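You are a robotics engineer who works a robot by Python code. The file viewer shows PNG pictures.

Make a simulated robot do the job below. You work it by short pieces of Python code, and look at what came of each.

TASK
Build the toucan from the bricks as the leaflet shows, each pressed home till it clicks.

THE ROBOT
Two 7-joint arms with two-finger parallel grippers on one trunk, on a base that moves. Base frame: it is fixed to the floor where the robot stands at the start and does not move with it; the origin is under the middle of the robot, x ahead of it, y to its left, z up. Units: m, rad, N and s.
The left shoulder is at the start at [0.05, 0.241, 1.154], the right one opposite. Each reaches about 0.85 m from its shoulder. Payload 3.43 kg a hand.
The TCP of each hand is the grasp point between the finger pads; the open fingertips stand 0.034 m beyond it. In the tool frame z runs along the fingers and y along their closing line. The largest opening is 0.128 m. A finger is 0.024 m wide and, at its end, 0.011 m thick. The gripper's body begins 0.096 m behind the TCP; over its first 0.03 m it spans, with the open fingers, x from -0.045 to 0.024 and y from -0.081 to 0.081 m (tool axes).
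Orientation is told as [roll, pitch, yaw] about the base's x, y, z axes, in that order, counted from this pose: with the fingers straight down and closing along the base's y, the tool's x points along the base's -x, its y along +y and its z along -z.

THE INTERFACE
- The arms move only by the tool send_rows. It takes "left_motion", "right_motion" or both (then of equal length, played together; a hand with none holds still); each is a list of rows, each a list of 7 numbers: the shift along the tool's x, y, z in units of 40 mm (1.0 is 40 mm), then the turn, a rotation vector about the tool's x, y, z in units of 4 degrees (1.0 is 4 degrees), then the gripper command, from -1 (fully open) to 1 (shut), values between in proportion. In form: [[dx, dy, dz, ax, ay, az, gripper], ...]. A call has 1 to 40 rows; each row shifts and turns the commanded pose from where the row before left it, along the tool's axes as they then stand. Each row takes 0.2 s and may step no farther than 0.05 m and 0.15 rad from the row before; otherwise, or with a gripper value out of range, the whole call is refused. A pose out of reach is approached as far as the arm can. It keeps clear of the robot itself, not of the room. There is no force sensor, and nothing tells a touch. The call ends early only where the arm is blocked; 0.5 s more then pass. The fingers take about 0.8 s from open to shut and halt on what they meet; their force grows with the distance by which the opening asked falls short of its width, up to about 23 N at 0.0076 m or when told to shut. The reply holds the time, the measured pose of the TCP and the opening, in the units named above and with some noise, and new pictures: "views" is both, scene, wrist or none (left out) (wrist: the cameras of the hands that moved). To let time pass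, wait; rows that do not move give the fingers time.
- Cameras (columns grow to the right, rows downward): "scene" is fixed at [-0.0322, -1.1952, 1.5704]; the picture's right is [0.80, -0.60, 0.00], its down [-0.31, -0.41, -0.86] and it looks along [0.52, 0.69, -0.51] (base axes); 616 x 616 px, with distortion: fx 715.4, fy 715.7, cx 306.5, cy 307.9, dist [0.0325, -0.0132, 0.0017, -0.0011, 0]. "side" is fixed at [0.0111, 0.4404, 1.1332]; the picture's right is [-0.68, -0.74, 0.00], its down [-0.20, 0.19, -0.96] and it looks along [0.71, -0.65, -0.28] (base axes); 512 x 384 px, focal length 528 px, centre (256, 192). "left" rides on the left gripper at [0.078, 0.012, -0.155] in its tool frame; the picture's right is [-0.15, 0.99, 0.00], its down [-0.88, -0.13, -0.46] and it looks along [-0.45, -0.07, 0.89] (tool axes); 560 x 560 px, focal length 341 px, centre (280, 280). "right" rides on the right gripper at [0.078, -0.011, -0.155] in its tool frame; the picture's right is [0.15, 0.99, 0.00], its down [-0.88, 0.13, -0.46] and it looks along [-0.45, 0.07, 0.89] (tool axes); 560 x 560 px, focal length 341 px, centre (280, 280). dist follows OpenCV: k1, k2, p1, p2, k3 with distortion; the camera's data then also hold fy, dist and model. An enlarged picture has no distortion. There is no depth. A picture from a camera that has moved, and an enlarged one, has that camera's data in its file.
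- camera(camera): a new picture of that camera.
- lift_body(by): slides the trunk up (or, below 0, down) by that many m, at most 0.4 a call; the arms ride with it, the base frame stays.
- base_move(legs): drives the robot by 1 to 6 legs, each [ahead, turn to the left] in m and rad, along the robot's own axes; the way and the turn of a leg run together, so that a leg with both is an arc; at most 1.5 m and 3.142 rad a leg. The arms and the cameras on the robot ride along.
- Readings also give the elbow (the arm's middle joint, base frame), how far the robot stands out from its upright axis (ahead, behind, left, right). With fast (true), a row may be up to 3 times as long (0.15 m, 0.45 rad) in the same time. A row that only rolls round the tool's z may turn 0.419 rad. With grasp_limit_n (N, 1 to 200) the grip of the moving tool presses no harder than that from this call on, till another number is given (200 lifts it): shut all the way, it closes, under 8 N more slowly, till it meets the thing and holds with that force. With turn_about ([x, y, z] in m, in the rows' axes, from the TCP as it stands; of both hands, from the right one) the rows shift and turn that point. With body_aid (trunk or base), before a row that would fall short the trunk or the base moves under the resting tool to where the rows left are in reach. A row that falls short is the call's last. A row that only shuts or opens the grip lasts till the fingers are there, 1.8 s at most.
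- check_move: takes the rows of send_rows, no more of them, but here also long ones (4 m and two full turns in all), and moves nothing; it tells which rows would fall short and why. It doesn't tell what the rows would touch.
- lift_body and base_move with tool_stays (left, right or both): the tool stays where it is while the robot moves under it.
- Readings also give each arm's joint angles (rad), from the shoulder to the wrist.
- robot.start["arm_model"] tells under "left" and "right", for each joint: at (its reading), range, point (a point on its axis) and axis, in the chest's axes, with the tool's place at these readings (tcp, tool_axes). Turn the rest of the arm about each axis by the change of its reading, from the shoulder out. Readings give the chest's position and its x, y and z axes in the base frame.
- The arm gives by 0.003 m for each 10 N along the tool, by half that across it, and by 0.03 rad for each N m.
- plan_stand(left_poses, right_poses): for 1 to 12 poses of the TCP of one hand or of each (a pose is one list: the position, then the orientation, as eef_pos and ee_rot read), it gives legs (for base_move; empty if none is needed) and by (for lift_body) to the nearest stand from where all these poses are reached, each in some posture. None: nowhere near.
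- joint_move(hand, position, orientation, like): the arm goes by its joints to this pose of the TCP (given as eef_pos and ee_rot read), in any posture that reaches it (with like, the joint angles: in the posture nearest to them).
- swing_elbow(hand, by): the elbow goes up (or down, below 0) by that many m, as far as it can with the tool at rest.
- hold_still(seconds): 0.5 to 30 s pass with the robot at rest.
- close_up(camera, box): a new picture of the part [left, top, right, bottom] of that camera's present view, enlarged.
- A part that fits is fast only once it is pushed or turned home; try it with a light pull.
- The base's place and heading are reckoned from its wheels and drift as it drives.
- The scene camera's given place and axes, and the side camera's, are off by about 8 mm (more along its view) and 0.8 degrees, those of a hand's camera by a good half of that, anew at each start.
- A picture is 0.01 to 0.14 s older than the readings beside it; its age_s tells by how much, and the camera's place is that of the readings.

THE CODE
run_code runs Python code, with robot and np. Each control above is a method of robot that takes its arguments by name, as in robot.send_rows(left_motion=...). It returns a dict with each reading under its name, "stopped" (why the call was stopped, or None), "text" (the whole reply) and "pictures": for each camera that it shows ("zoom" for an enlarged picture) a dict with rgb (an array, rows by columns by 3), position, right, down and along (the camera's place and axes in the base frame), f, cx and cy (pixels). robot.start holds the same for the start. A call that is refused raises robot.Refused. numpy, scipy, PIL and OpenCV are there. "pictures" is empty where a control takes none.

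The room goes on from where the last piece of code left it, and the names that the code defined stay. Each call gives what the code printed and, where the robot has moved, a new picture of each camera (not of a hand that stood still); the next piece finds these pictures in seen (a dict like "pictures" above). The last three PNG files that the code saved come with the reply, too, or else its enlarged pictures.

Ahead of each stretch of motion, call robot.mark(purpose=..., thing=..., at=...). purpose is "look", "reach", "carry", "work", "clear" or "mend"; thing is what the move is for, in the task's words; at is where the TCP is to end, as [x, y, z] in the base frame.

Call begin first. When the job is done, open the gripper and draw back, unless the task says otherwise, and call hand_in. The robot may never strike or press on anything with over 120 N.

Request:
begin()

```text
The code runs in /workdir/runs/start0.
t: 0.0
left_eef_pos: [0.4661, 0.0541, 1.0699]
left_ee_rot: [-0.001, -0.001, 0.002]
left_opening: 0.1282
left_joint angles: [1.983, 0.312, -1.656, 1.461, -1.187, 1.656, -1.993]
left_elbow: [0.3257, 0.3174, 1.2725]
right_eef_pos: [0.3649, -0.2471, 1.0068]
right_ee_rot: [-0.001, 0.0, -0.001]
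right_opening: 0.128
right_joint angles: [1.297, 0.958, -0.922, 2.142, -1.473, 2.011, -1.988]
right_elbow: [0.2349, -0.4885, 1.1148]
trunk travel left (down, up): [-0.325, 0.076]
robot x, y, heading: [-0.0022, -0.0, 0.002]
stands out: [0.511, 0.28, 0.379, 0.556]
chest position: [0.0, 0.0, 1.1536]
chest axes: [[1.0, 0.0, 0.0], [0.0, 1.0, 0.0], [0.0, 0.0, 1.0]]
at 0 s; pictures: scene, right, left, side
```

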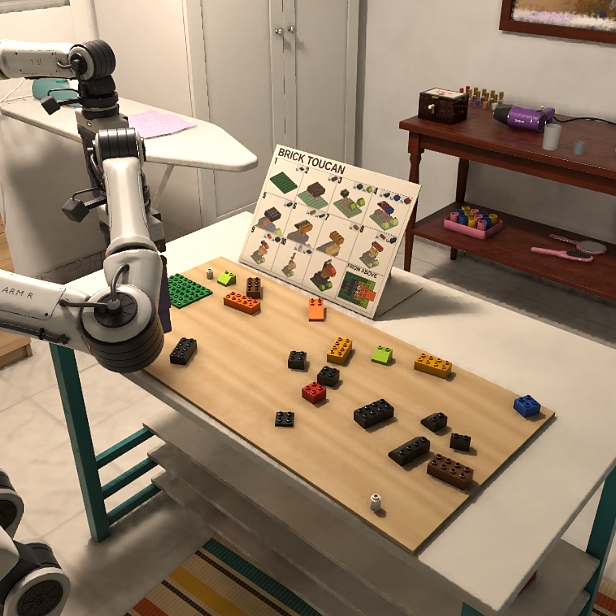

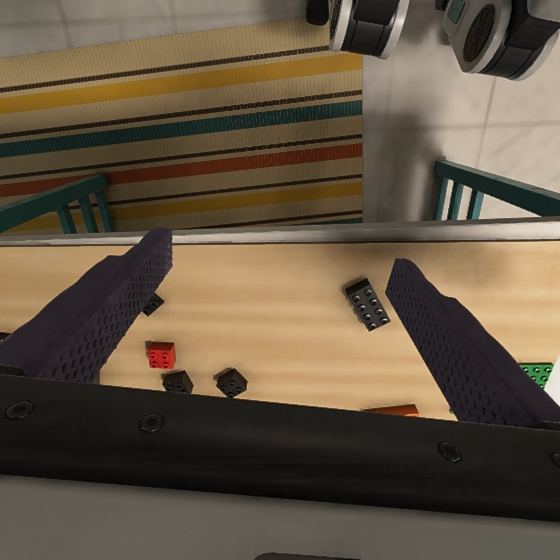

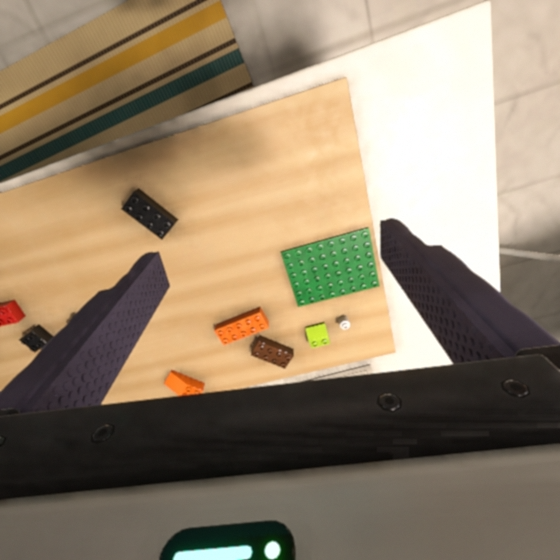

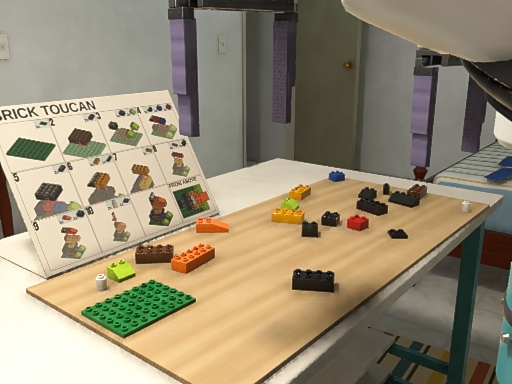

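```python
from PIL import Image
import cv2, json
print(robot.start.keys())
print({k:v for k,v in robot.start.items() if k not in ('pictures','text')})
r=robot.close_up(camera='scene',box=[235,135,425,325])
print({k:v for k,v in r['pictures']['zoom'].items() if k!='rgb'}, r['pictures']['zoom']['rgb'].shape)
r=robot.close_up(camera='side',box=[0,80,230,290])
print({k:v for k,v in r['pictures']['zoom'].items() if k!='rgb'}, r['pictures']['zoom']['rgb'].shape)
```

```text
dict_keys(['stopped', 'text', 't', 'left_eef_pos', 'left_ee_rot', 'left_opening', 'left_joint angles', 'left_elbow', 'right_eef_pos', 'right_ee_rot', 'right_opening', 'right_joint angles', 'right_elbow', 'trunk travel left (down, up)', 'robot x, y, heading', 'stands out', 'chest position', 'chest axes', 'pictures', 'arm_model'])
{'stopped': None, 't': 0.0, 'left_eef_pos': [0.4661, 0.0541, 1.0699], 'left_ee_rot': [-0.001, -0.001, 0.002], 'left_opening': 0.1282, 'left_joint angles': [1.983, 0.312, -1.656, 1.461, -1.187, 1.656, -1.993], 'left_elbow': [0.3257, 0.3174, 1.2725], 'right_eef_pos': [0.3649, -0.2471, 1.0068], 'right_ee_rot': [-0.001, 0.0, -0.001], 'right_opening': 0.128, 'right_joint angles': [1.297, 0.958, -0.922, 2.142, -1.473, 2.011, -1.988], 'right_elbow': [0.2349, -0.4885, 1.1148], 'trunk travel left (down, up)': [-0.325, 0.076], 'robot x, y, heading': [-0.0022, -0.0, 0.002], 'stands out': [0.511, 0.28, 0.379, 0.556], 'chest position': [0.0, 0.0, 1.1536], 'chest axes': [[1.0, 0.0, 0.0], [0.0, 1.0, 0.0], [0.0, 0.0, 1.0]], 'arm_model': {'left': {'at': [1.98322, 0.31311, -1.65684, 1.46084, -1.18613, 1.65614, -1.99247], 'range': [[-1.15192, 2.96706], [-0.40143, 2.56563], [-2.56563, 2.56563], [0.03491, 2.51327], [-2.86234, 2.86234], [-2.00713, 2.00713], [-3.00197, 3.00197]], 'point': [[0.05, 0.1767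, 0.0], [0.05, 0.2411, 0.0], [0.1311, 0.2698, 0.0355], [0.3265, 0.3177, 0.1191], [0.3824, 0.2387, 0.1348], [0.466, 0.0534, 0.1523], [0.466, 0.0533, 0.0973]], 'axis': [[0.0, -1.0, 0.0], [-0.4008, 0.0, 0.9162], [-0.8716, -0.3079, -0.3813], [0.3751, 0.0817, -0.9234], [-0.4093, 0.9083, -0.0859], [0.9117, 0.4109, 0.0003], [-0.0006, 0.0005, 1.0]], 'slides': [False, False, False, False, False, False, False], 'tcp': [0.4661, 0.0532, -0.0837], 'tool_axes': [[-1.0, -0.0018, -0.0006], [-0.0018, 1.0, -0.0005], [0.0006, -0.0005, -1.0]]}, 'right': {'at': [1.29661, 0.95871, -0.92136, 2.14204, -1.47288, 2.00992, -1.98758], 'range': [[-1.15192, 2.96706], [-0.40143, 2.56563], [-2.56563, 2.56563], [0.03491, 2.51327], [-2.86234, 2.86234], [-2.00713, 2.00713], [-3.00197, 3.00197]], 'point': [[0.05, -0.1768, 0.0], [0.05, -0.2412, 0.0], [0.1014, -0.3173, -0.0145], [0.2373, -0.4857, -0.0401], [0.2903, -0.4151, 0.0025], [0.3651, -0.2463, 0.0892], [0.3651, -0.2463, 0.0342]], 'axis': [[0.0, -1.0, 0.0], [-0.2708, 0.0, -0.9626], [0.5531, -0.8185, -0.1556], [-0.2608, -0.3474, 0.9007], [0.3666, 0.8275, 0.4253], [-0.9143, 0.405, 0.0], [0.0, 0.0001, -1.0]], 'slides': [False, False, False, False, False, False, False], 'tcp': [0.3651, -0.2463, -0.1468], 'tool_axes': [[-1.0, 0.0002, 0.0], [0.0002, 1.0, 0.0001], [0.0, 0.0001, -1.0]]}}}
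{'position': array([-0.0322, -1.1952,  1.5704]), 'right': array([ 0.7972, -0.6037,  0.    ]), 'down': array([-0.308 , -0.4066, -0.8601]), 'along': array([ 0.5193,  0.6857, -0.5101]), 'f': 2320.1, 'cx': 231.7, 'cy': 560.2, 'age_s': 0.139} (616, 616, 3)
{'position': array([0.0111, 0.4404, 1.1332]), 'right': array([-0.6759, -0.737 ,  0.    ]), 'down': array([-0.2046,  0.1877, -0.9607]), 'along': array([ 0.708 , -0.6493, -0.2777]), 'f': 964.6, 'cx': 468.1, 'cy': 204.8, 'age_s': 0.131} (384, 512, 3)
at 0 s; pictures: 002_zoom.png, 003_zoom.png
```

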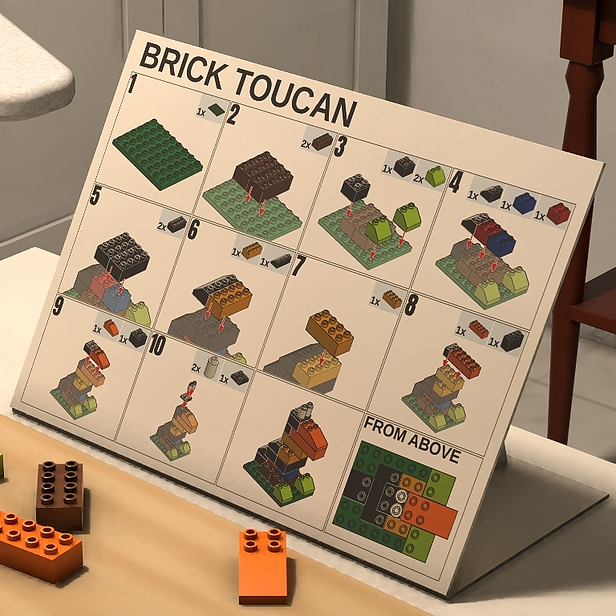

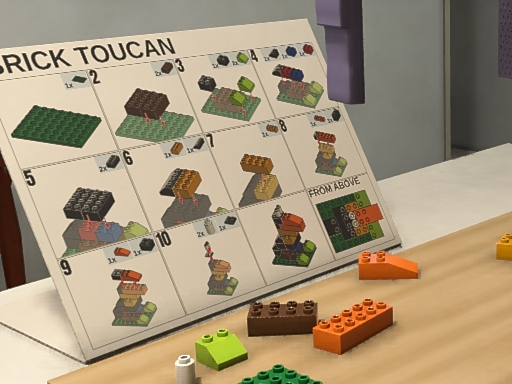

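```python
import os
os.makedirs('z',exist_ok=True)
def zoom(cam,box):
    r=robot.close_up(camera=cam,box=[float(b) for b in box])
    return r['pictures']['zoom']
def save(name,rgb):
    Image.fromarray(np.ascontiguousarray(rgb).astype(np.uint8)).save(name)
z1=zoom('scene',[255,150,340,235])
z2=zoom('scene',[325,165,420,260])
z3=zoom('scene',[237,190,322,275])
save('a1.png',cv2.resize(z1['rgb'],None,fx=2,fy=2,interpolation=cv2.INTER_CUBIC))
save('a2.png',cv2.resize(z2['rgb'],None,fx=2,fy=2,interpolation=cv2.INTER_CUBIC))
save('a3.png',cv2.resize(z3['rgb'],None,fx=2,fy=2,interpolation=cv2.INTER_CUBIC))
```

```text
at 0 s; pictures: a1.png, a2.png, a3.png
```

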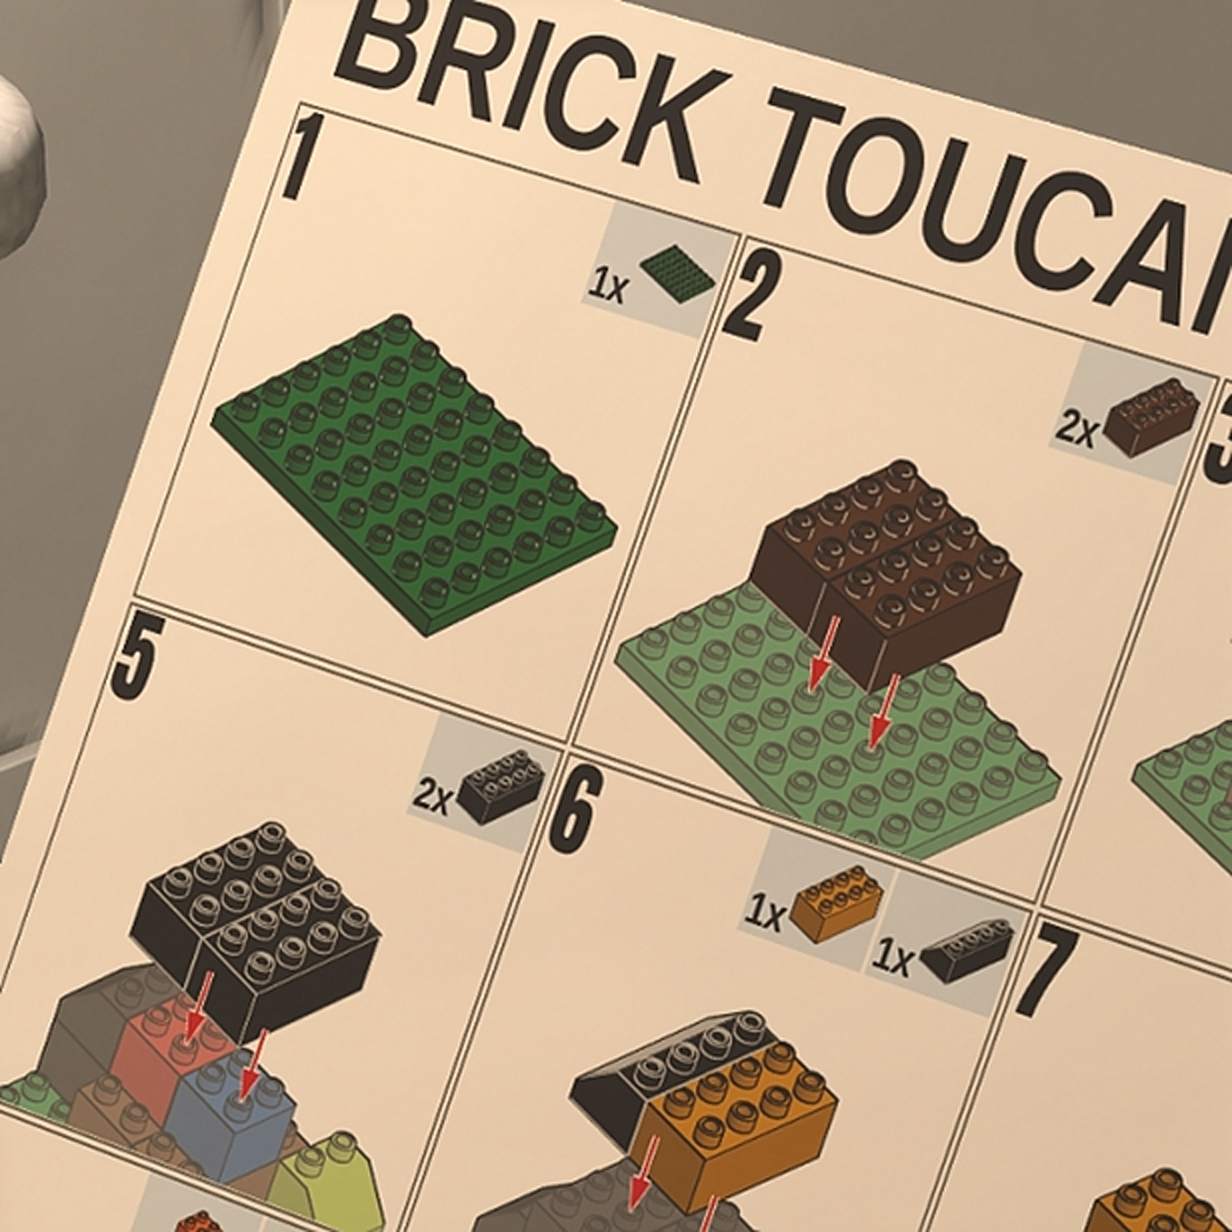

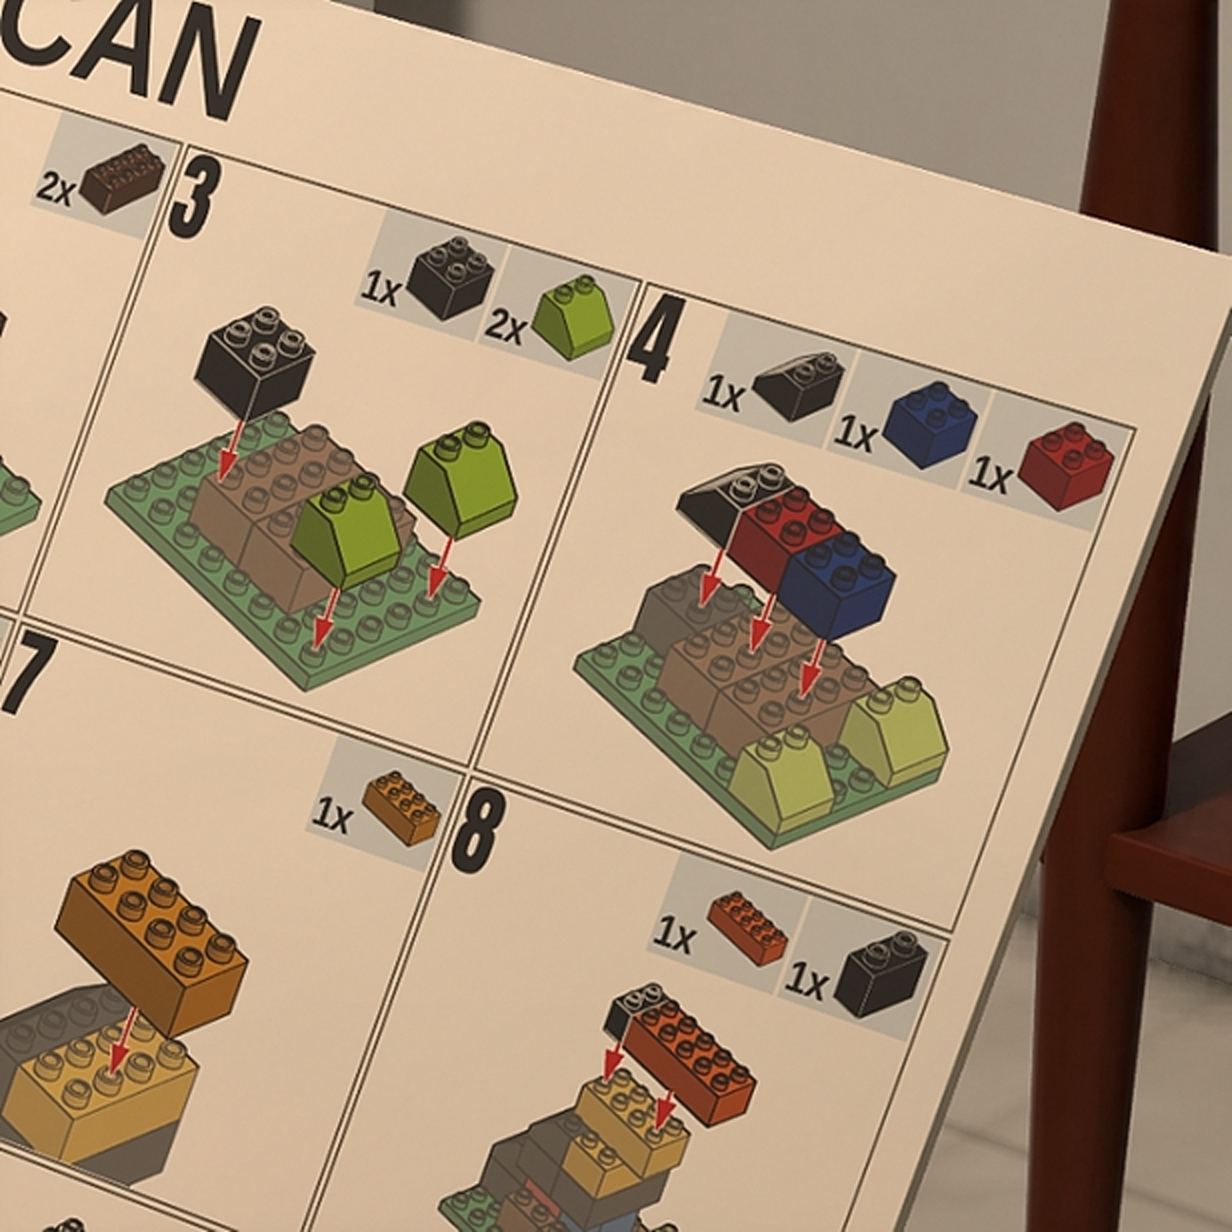

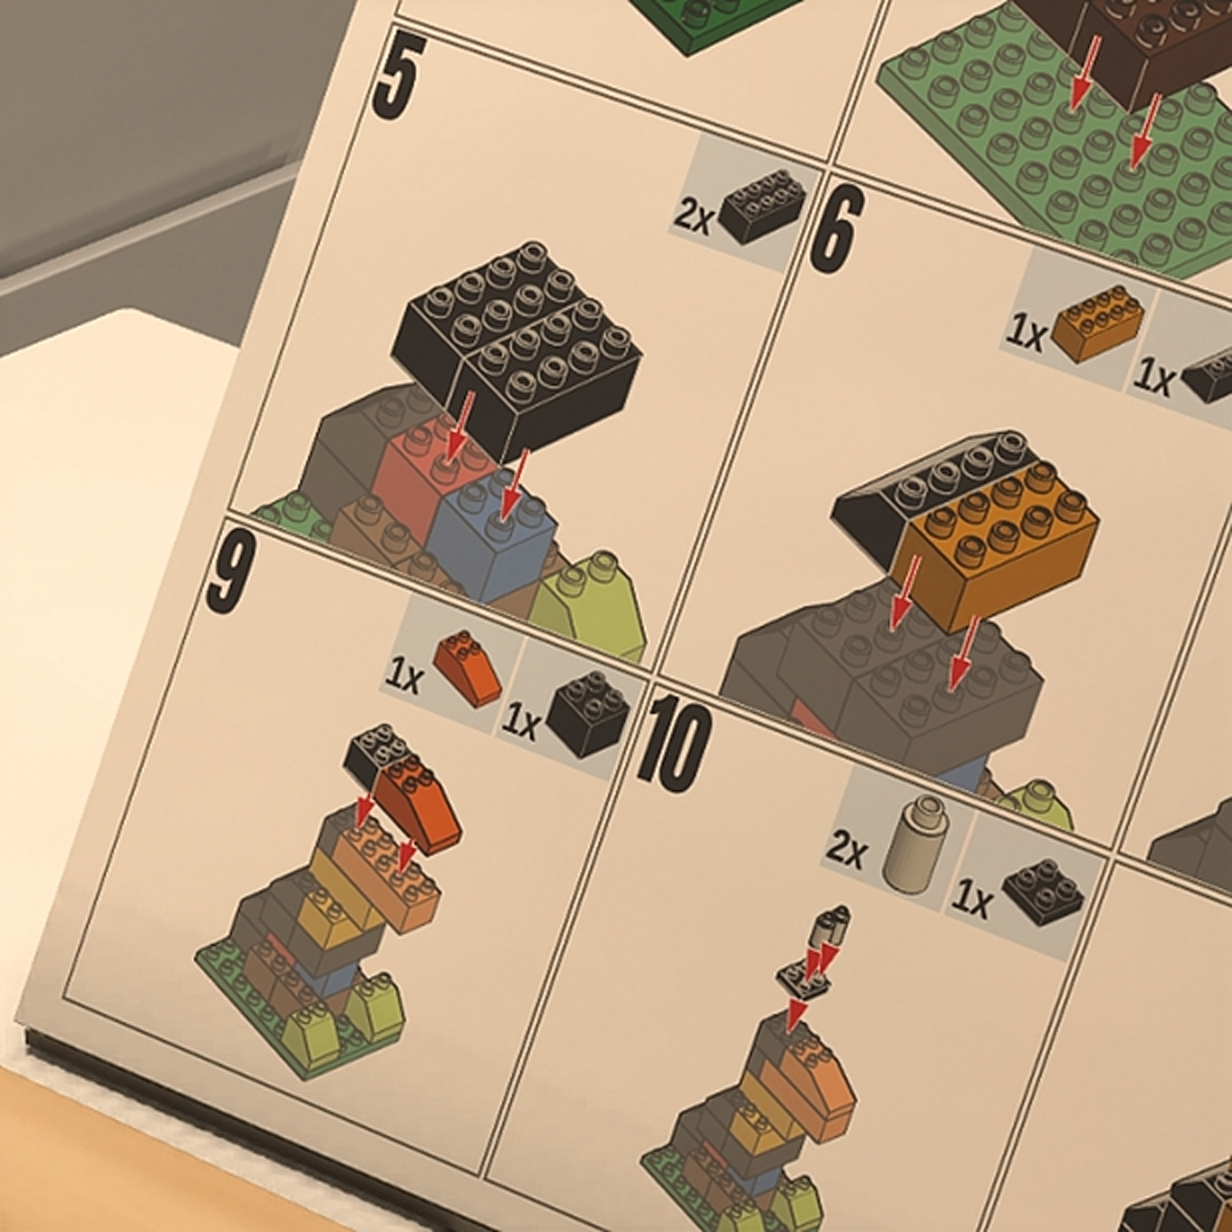

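```python
for i,b in enumerate([[335,255,390,310],[300,245,350,295],[278,238,318,285]]):
    z=zoom('scene',b)
    save(f'a{i+1}.png',cv2.resize(z['rgb'],None,fx=2,fy=2,interpolation=cv2.INTER_CUBIC))
```

```text
at 0 s; pictures: a1.png, a2.png, a3.png
```

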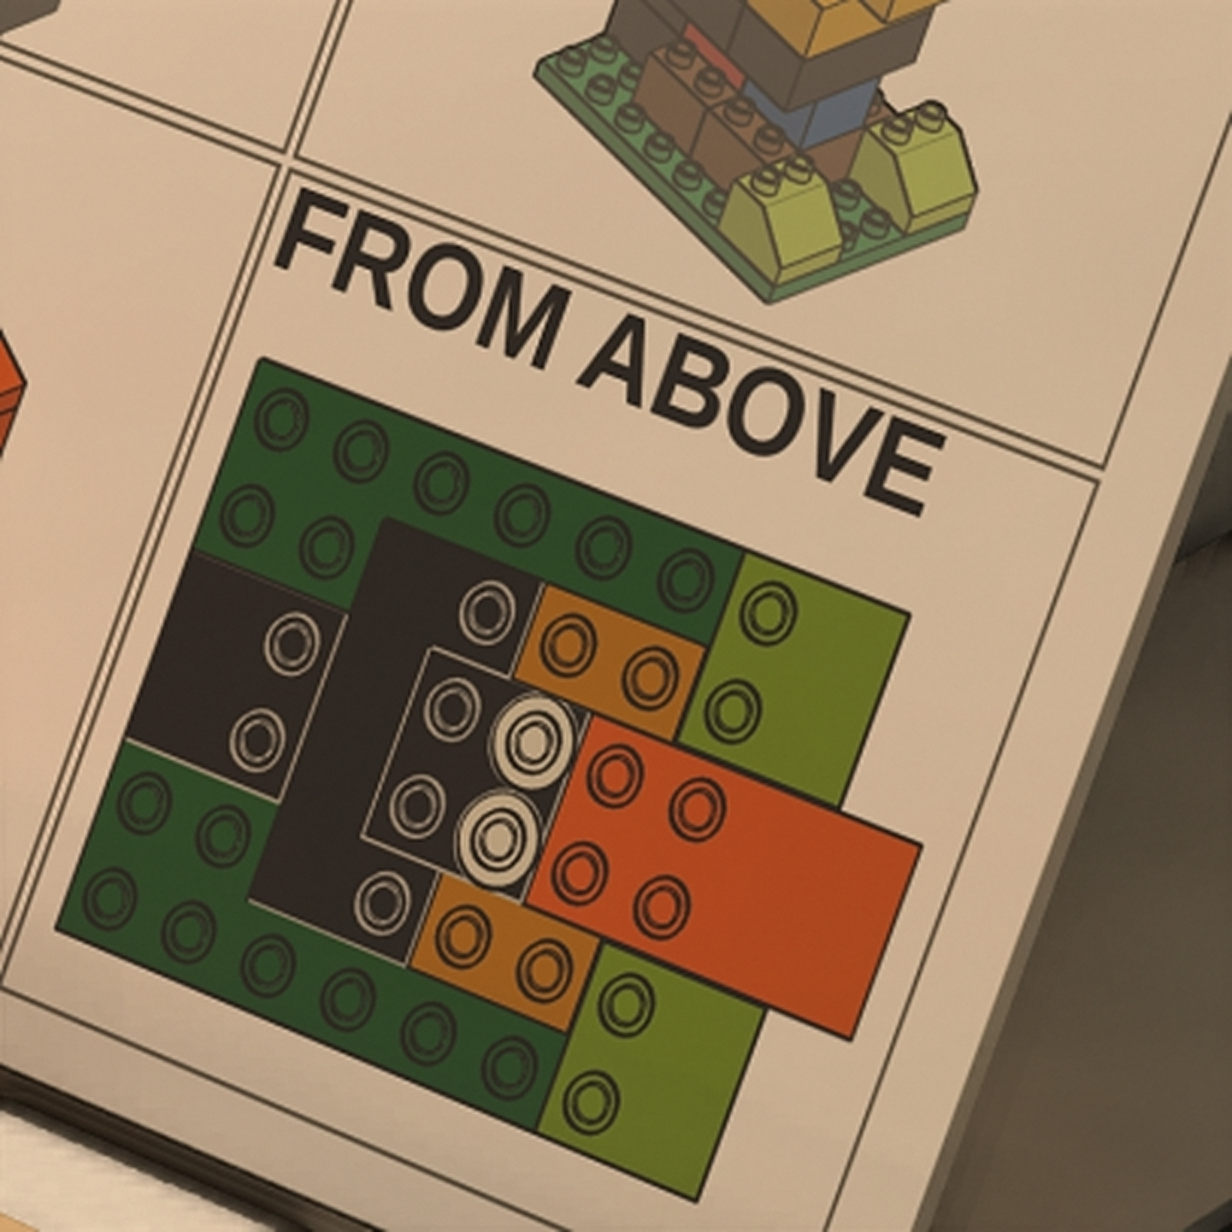

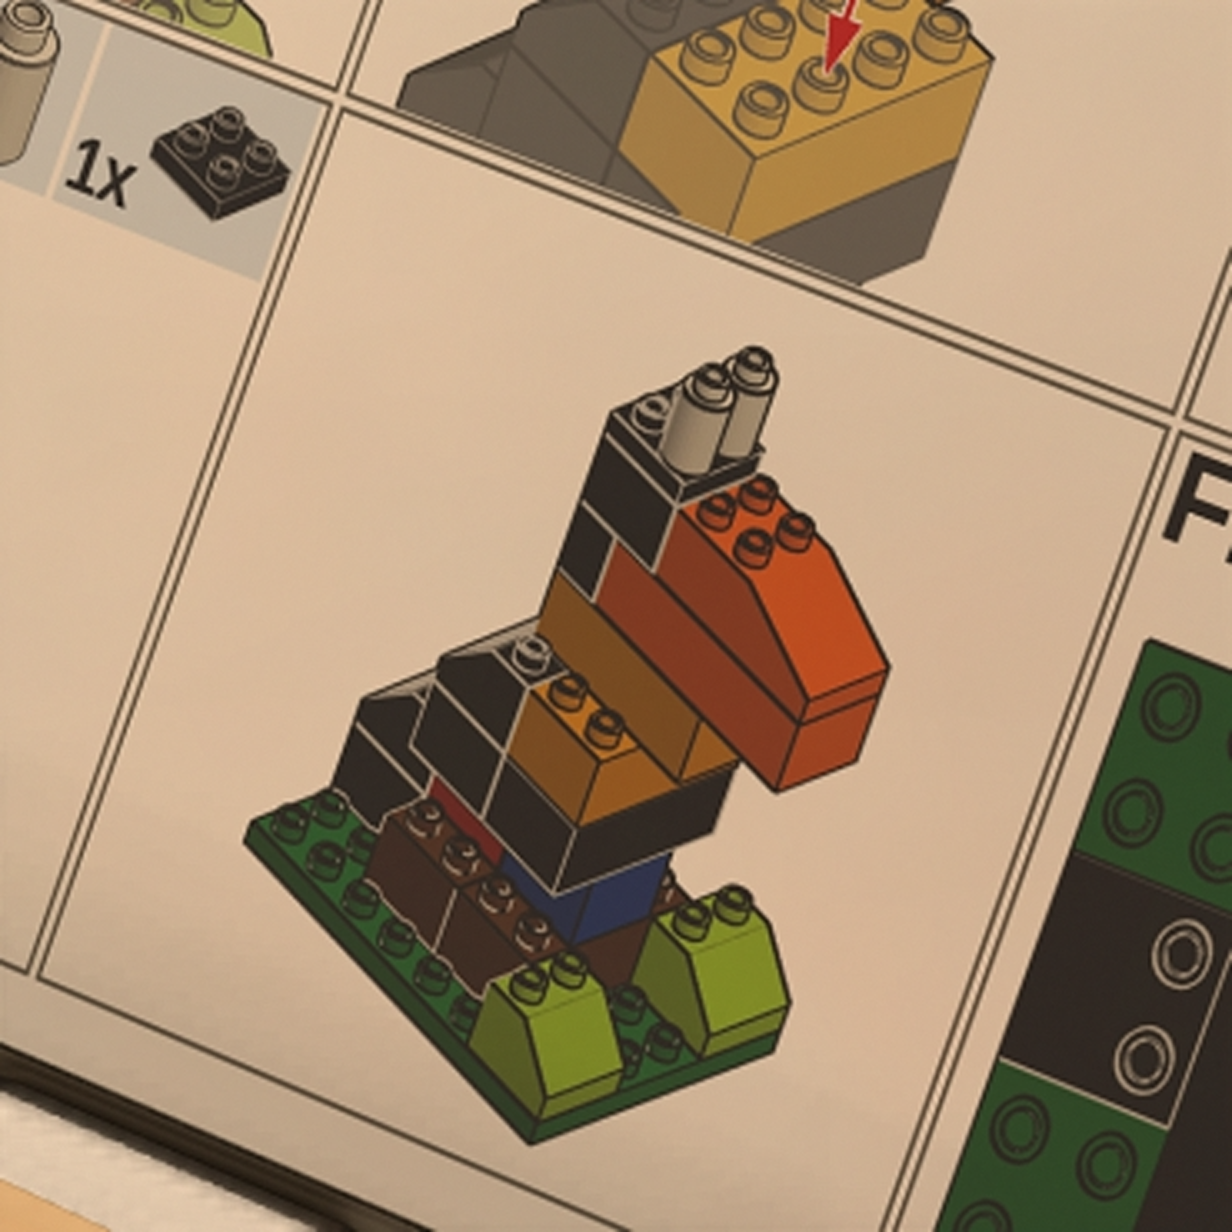

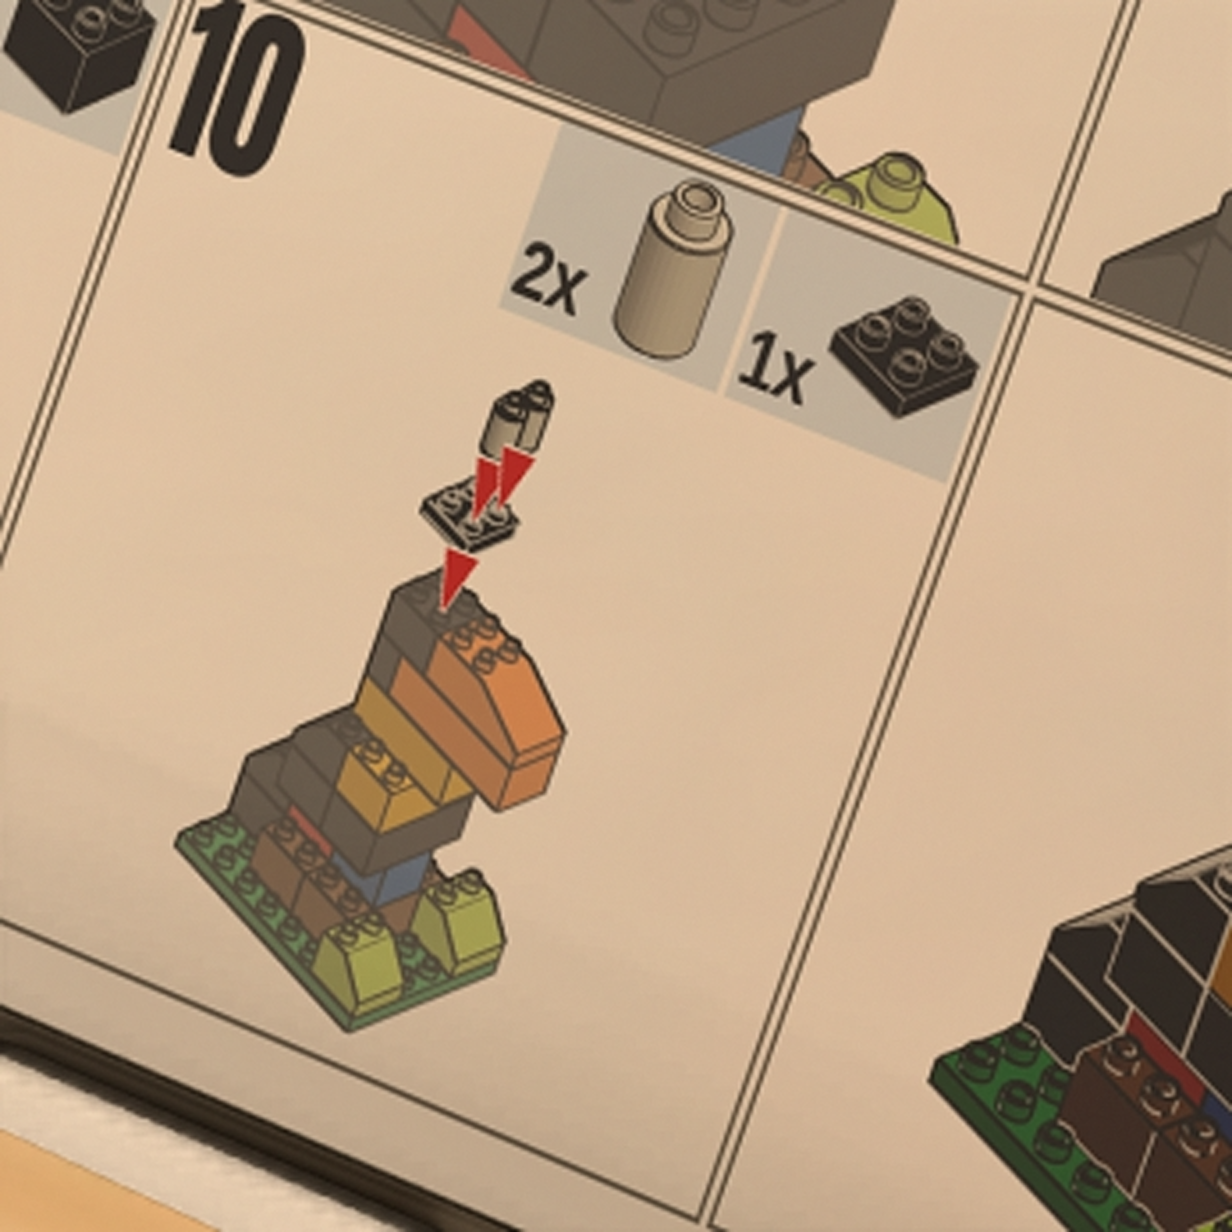

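```python
for i,b in enumerate([[312,215,362,265],[350,225,400,275],[245,228,285,268]]):
    z=zoom('scene',b)
    save(f'a{i+1}.png',cv2.resize(z['rgb'],None,fx=2,fy=2,interpolation=cv2.INTER_CUBIC))
```

```text
at 0 s; pictures: a1.png, a2.png, a3.png
```

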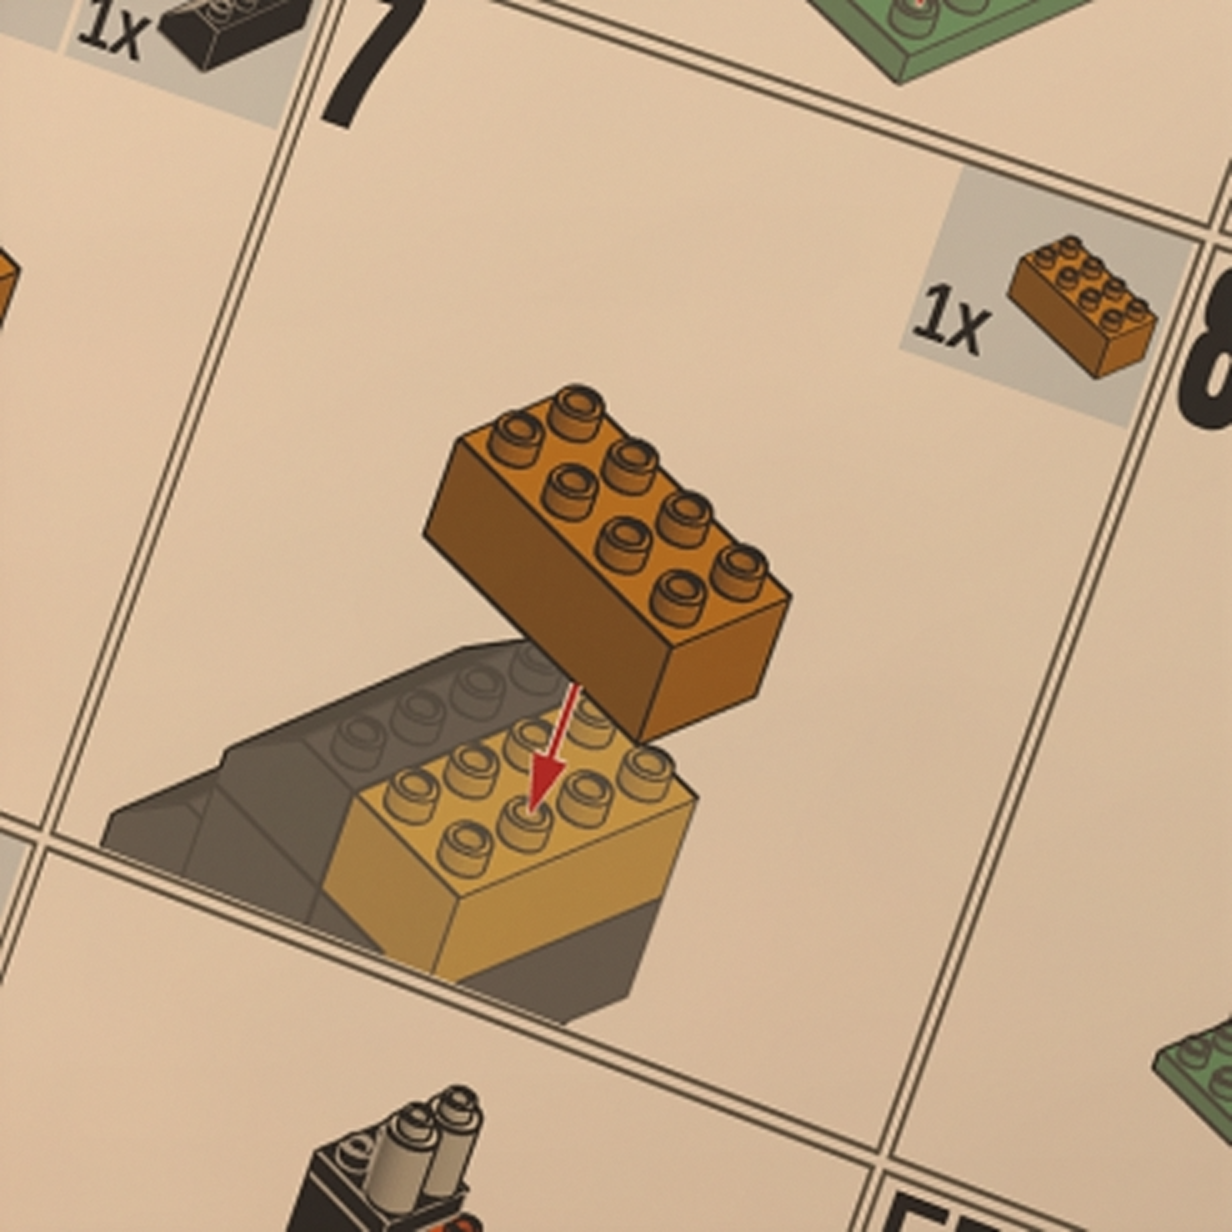

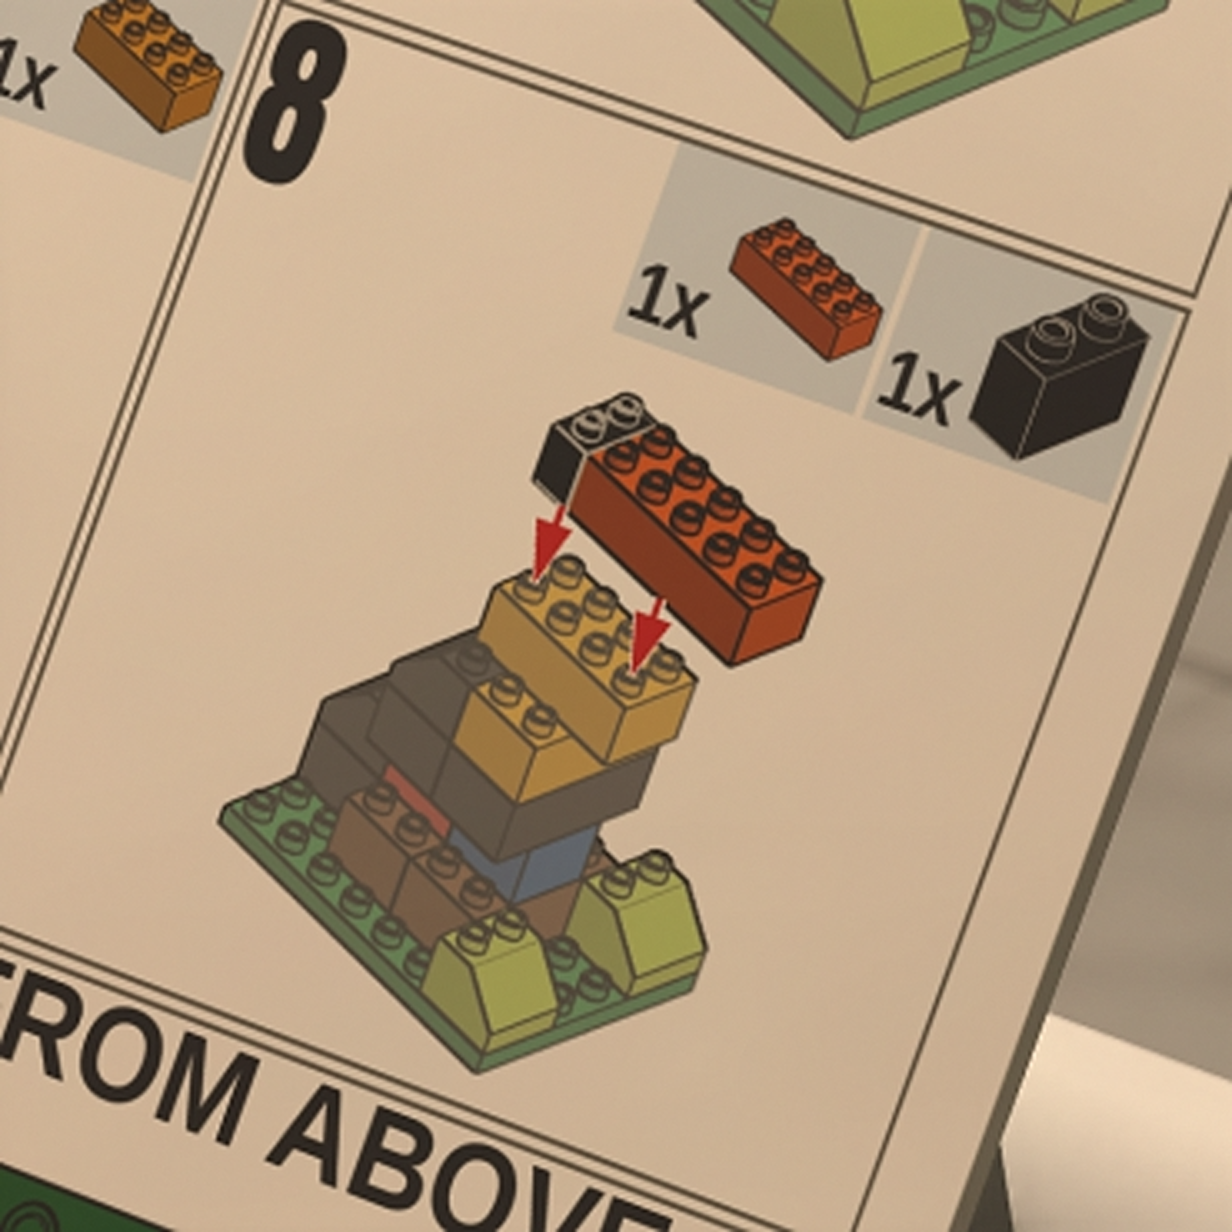

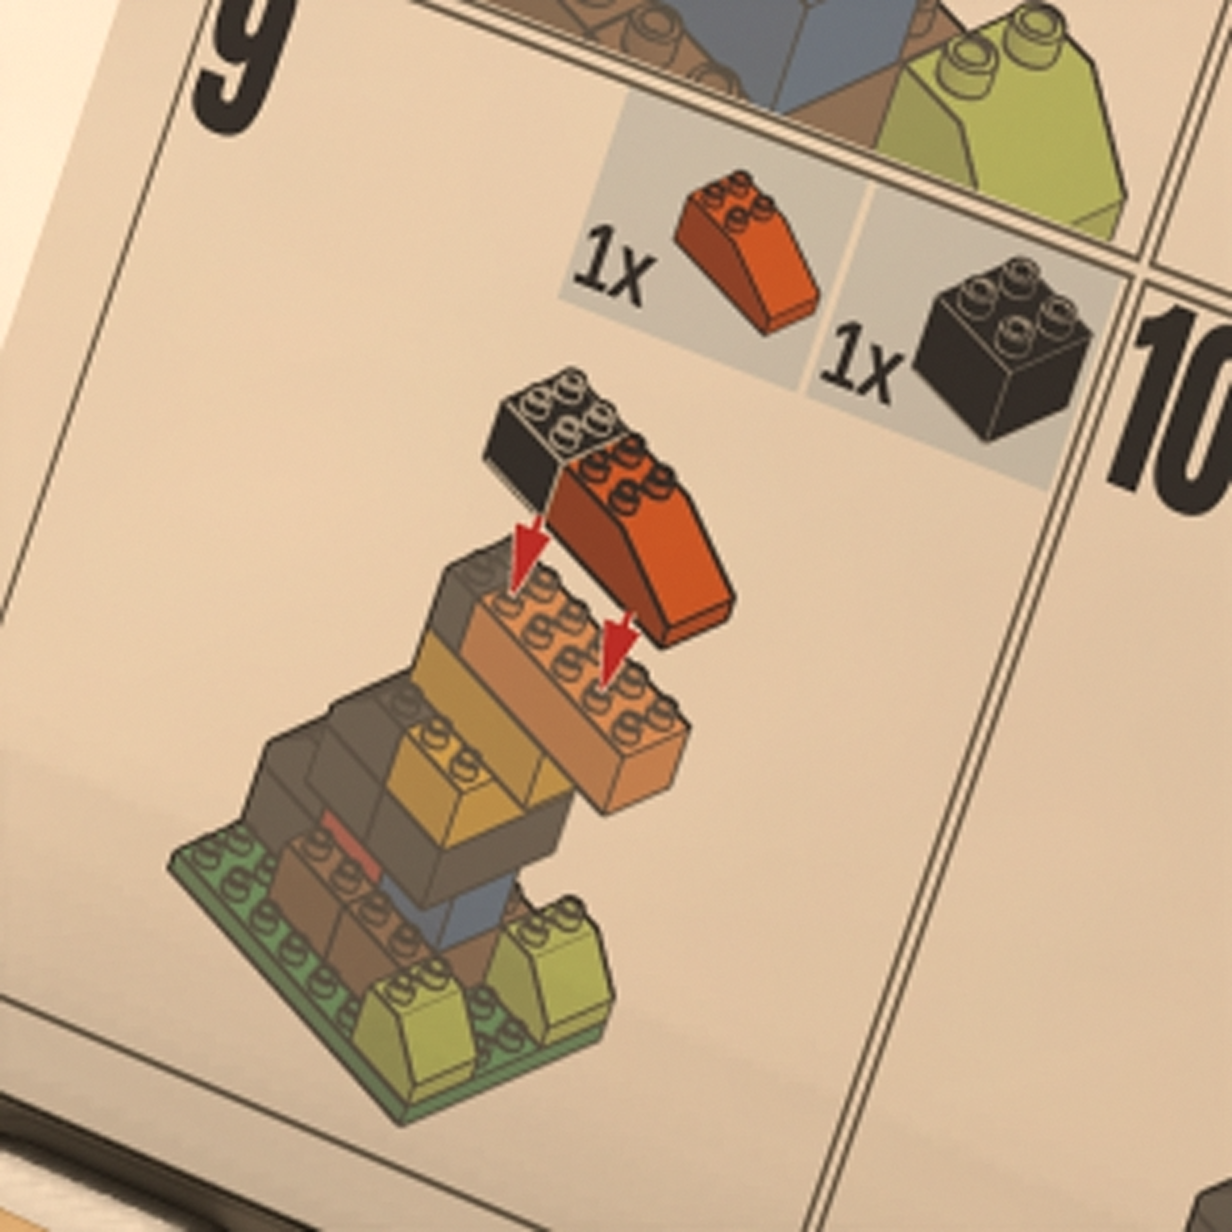

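```python
for i,b in enumerate([[150,250,340,380],[260,320,410,440],[360,340,550,520]]):
    z=zoom('scene',b)
    save(f'a{i+1}.png',cv2.resize(z['rgb'],None,fx=2,fy=2,interpolation=cv2.INTER_CUBIC))
```

```text
at 0 s; pictures: a1.png, a2.png, a3.png
```

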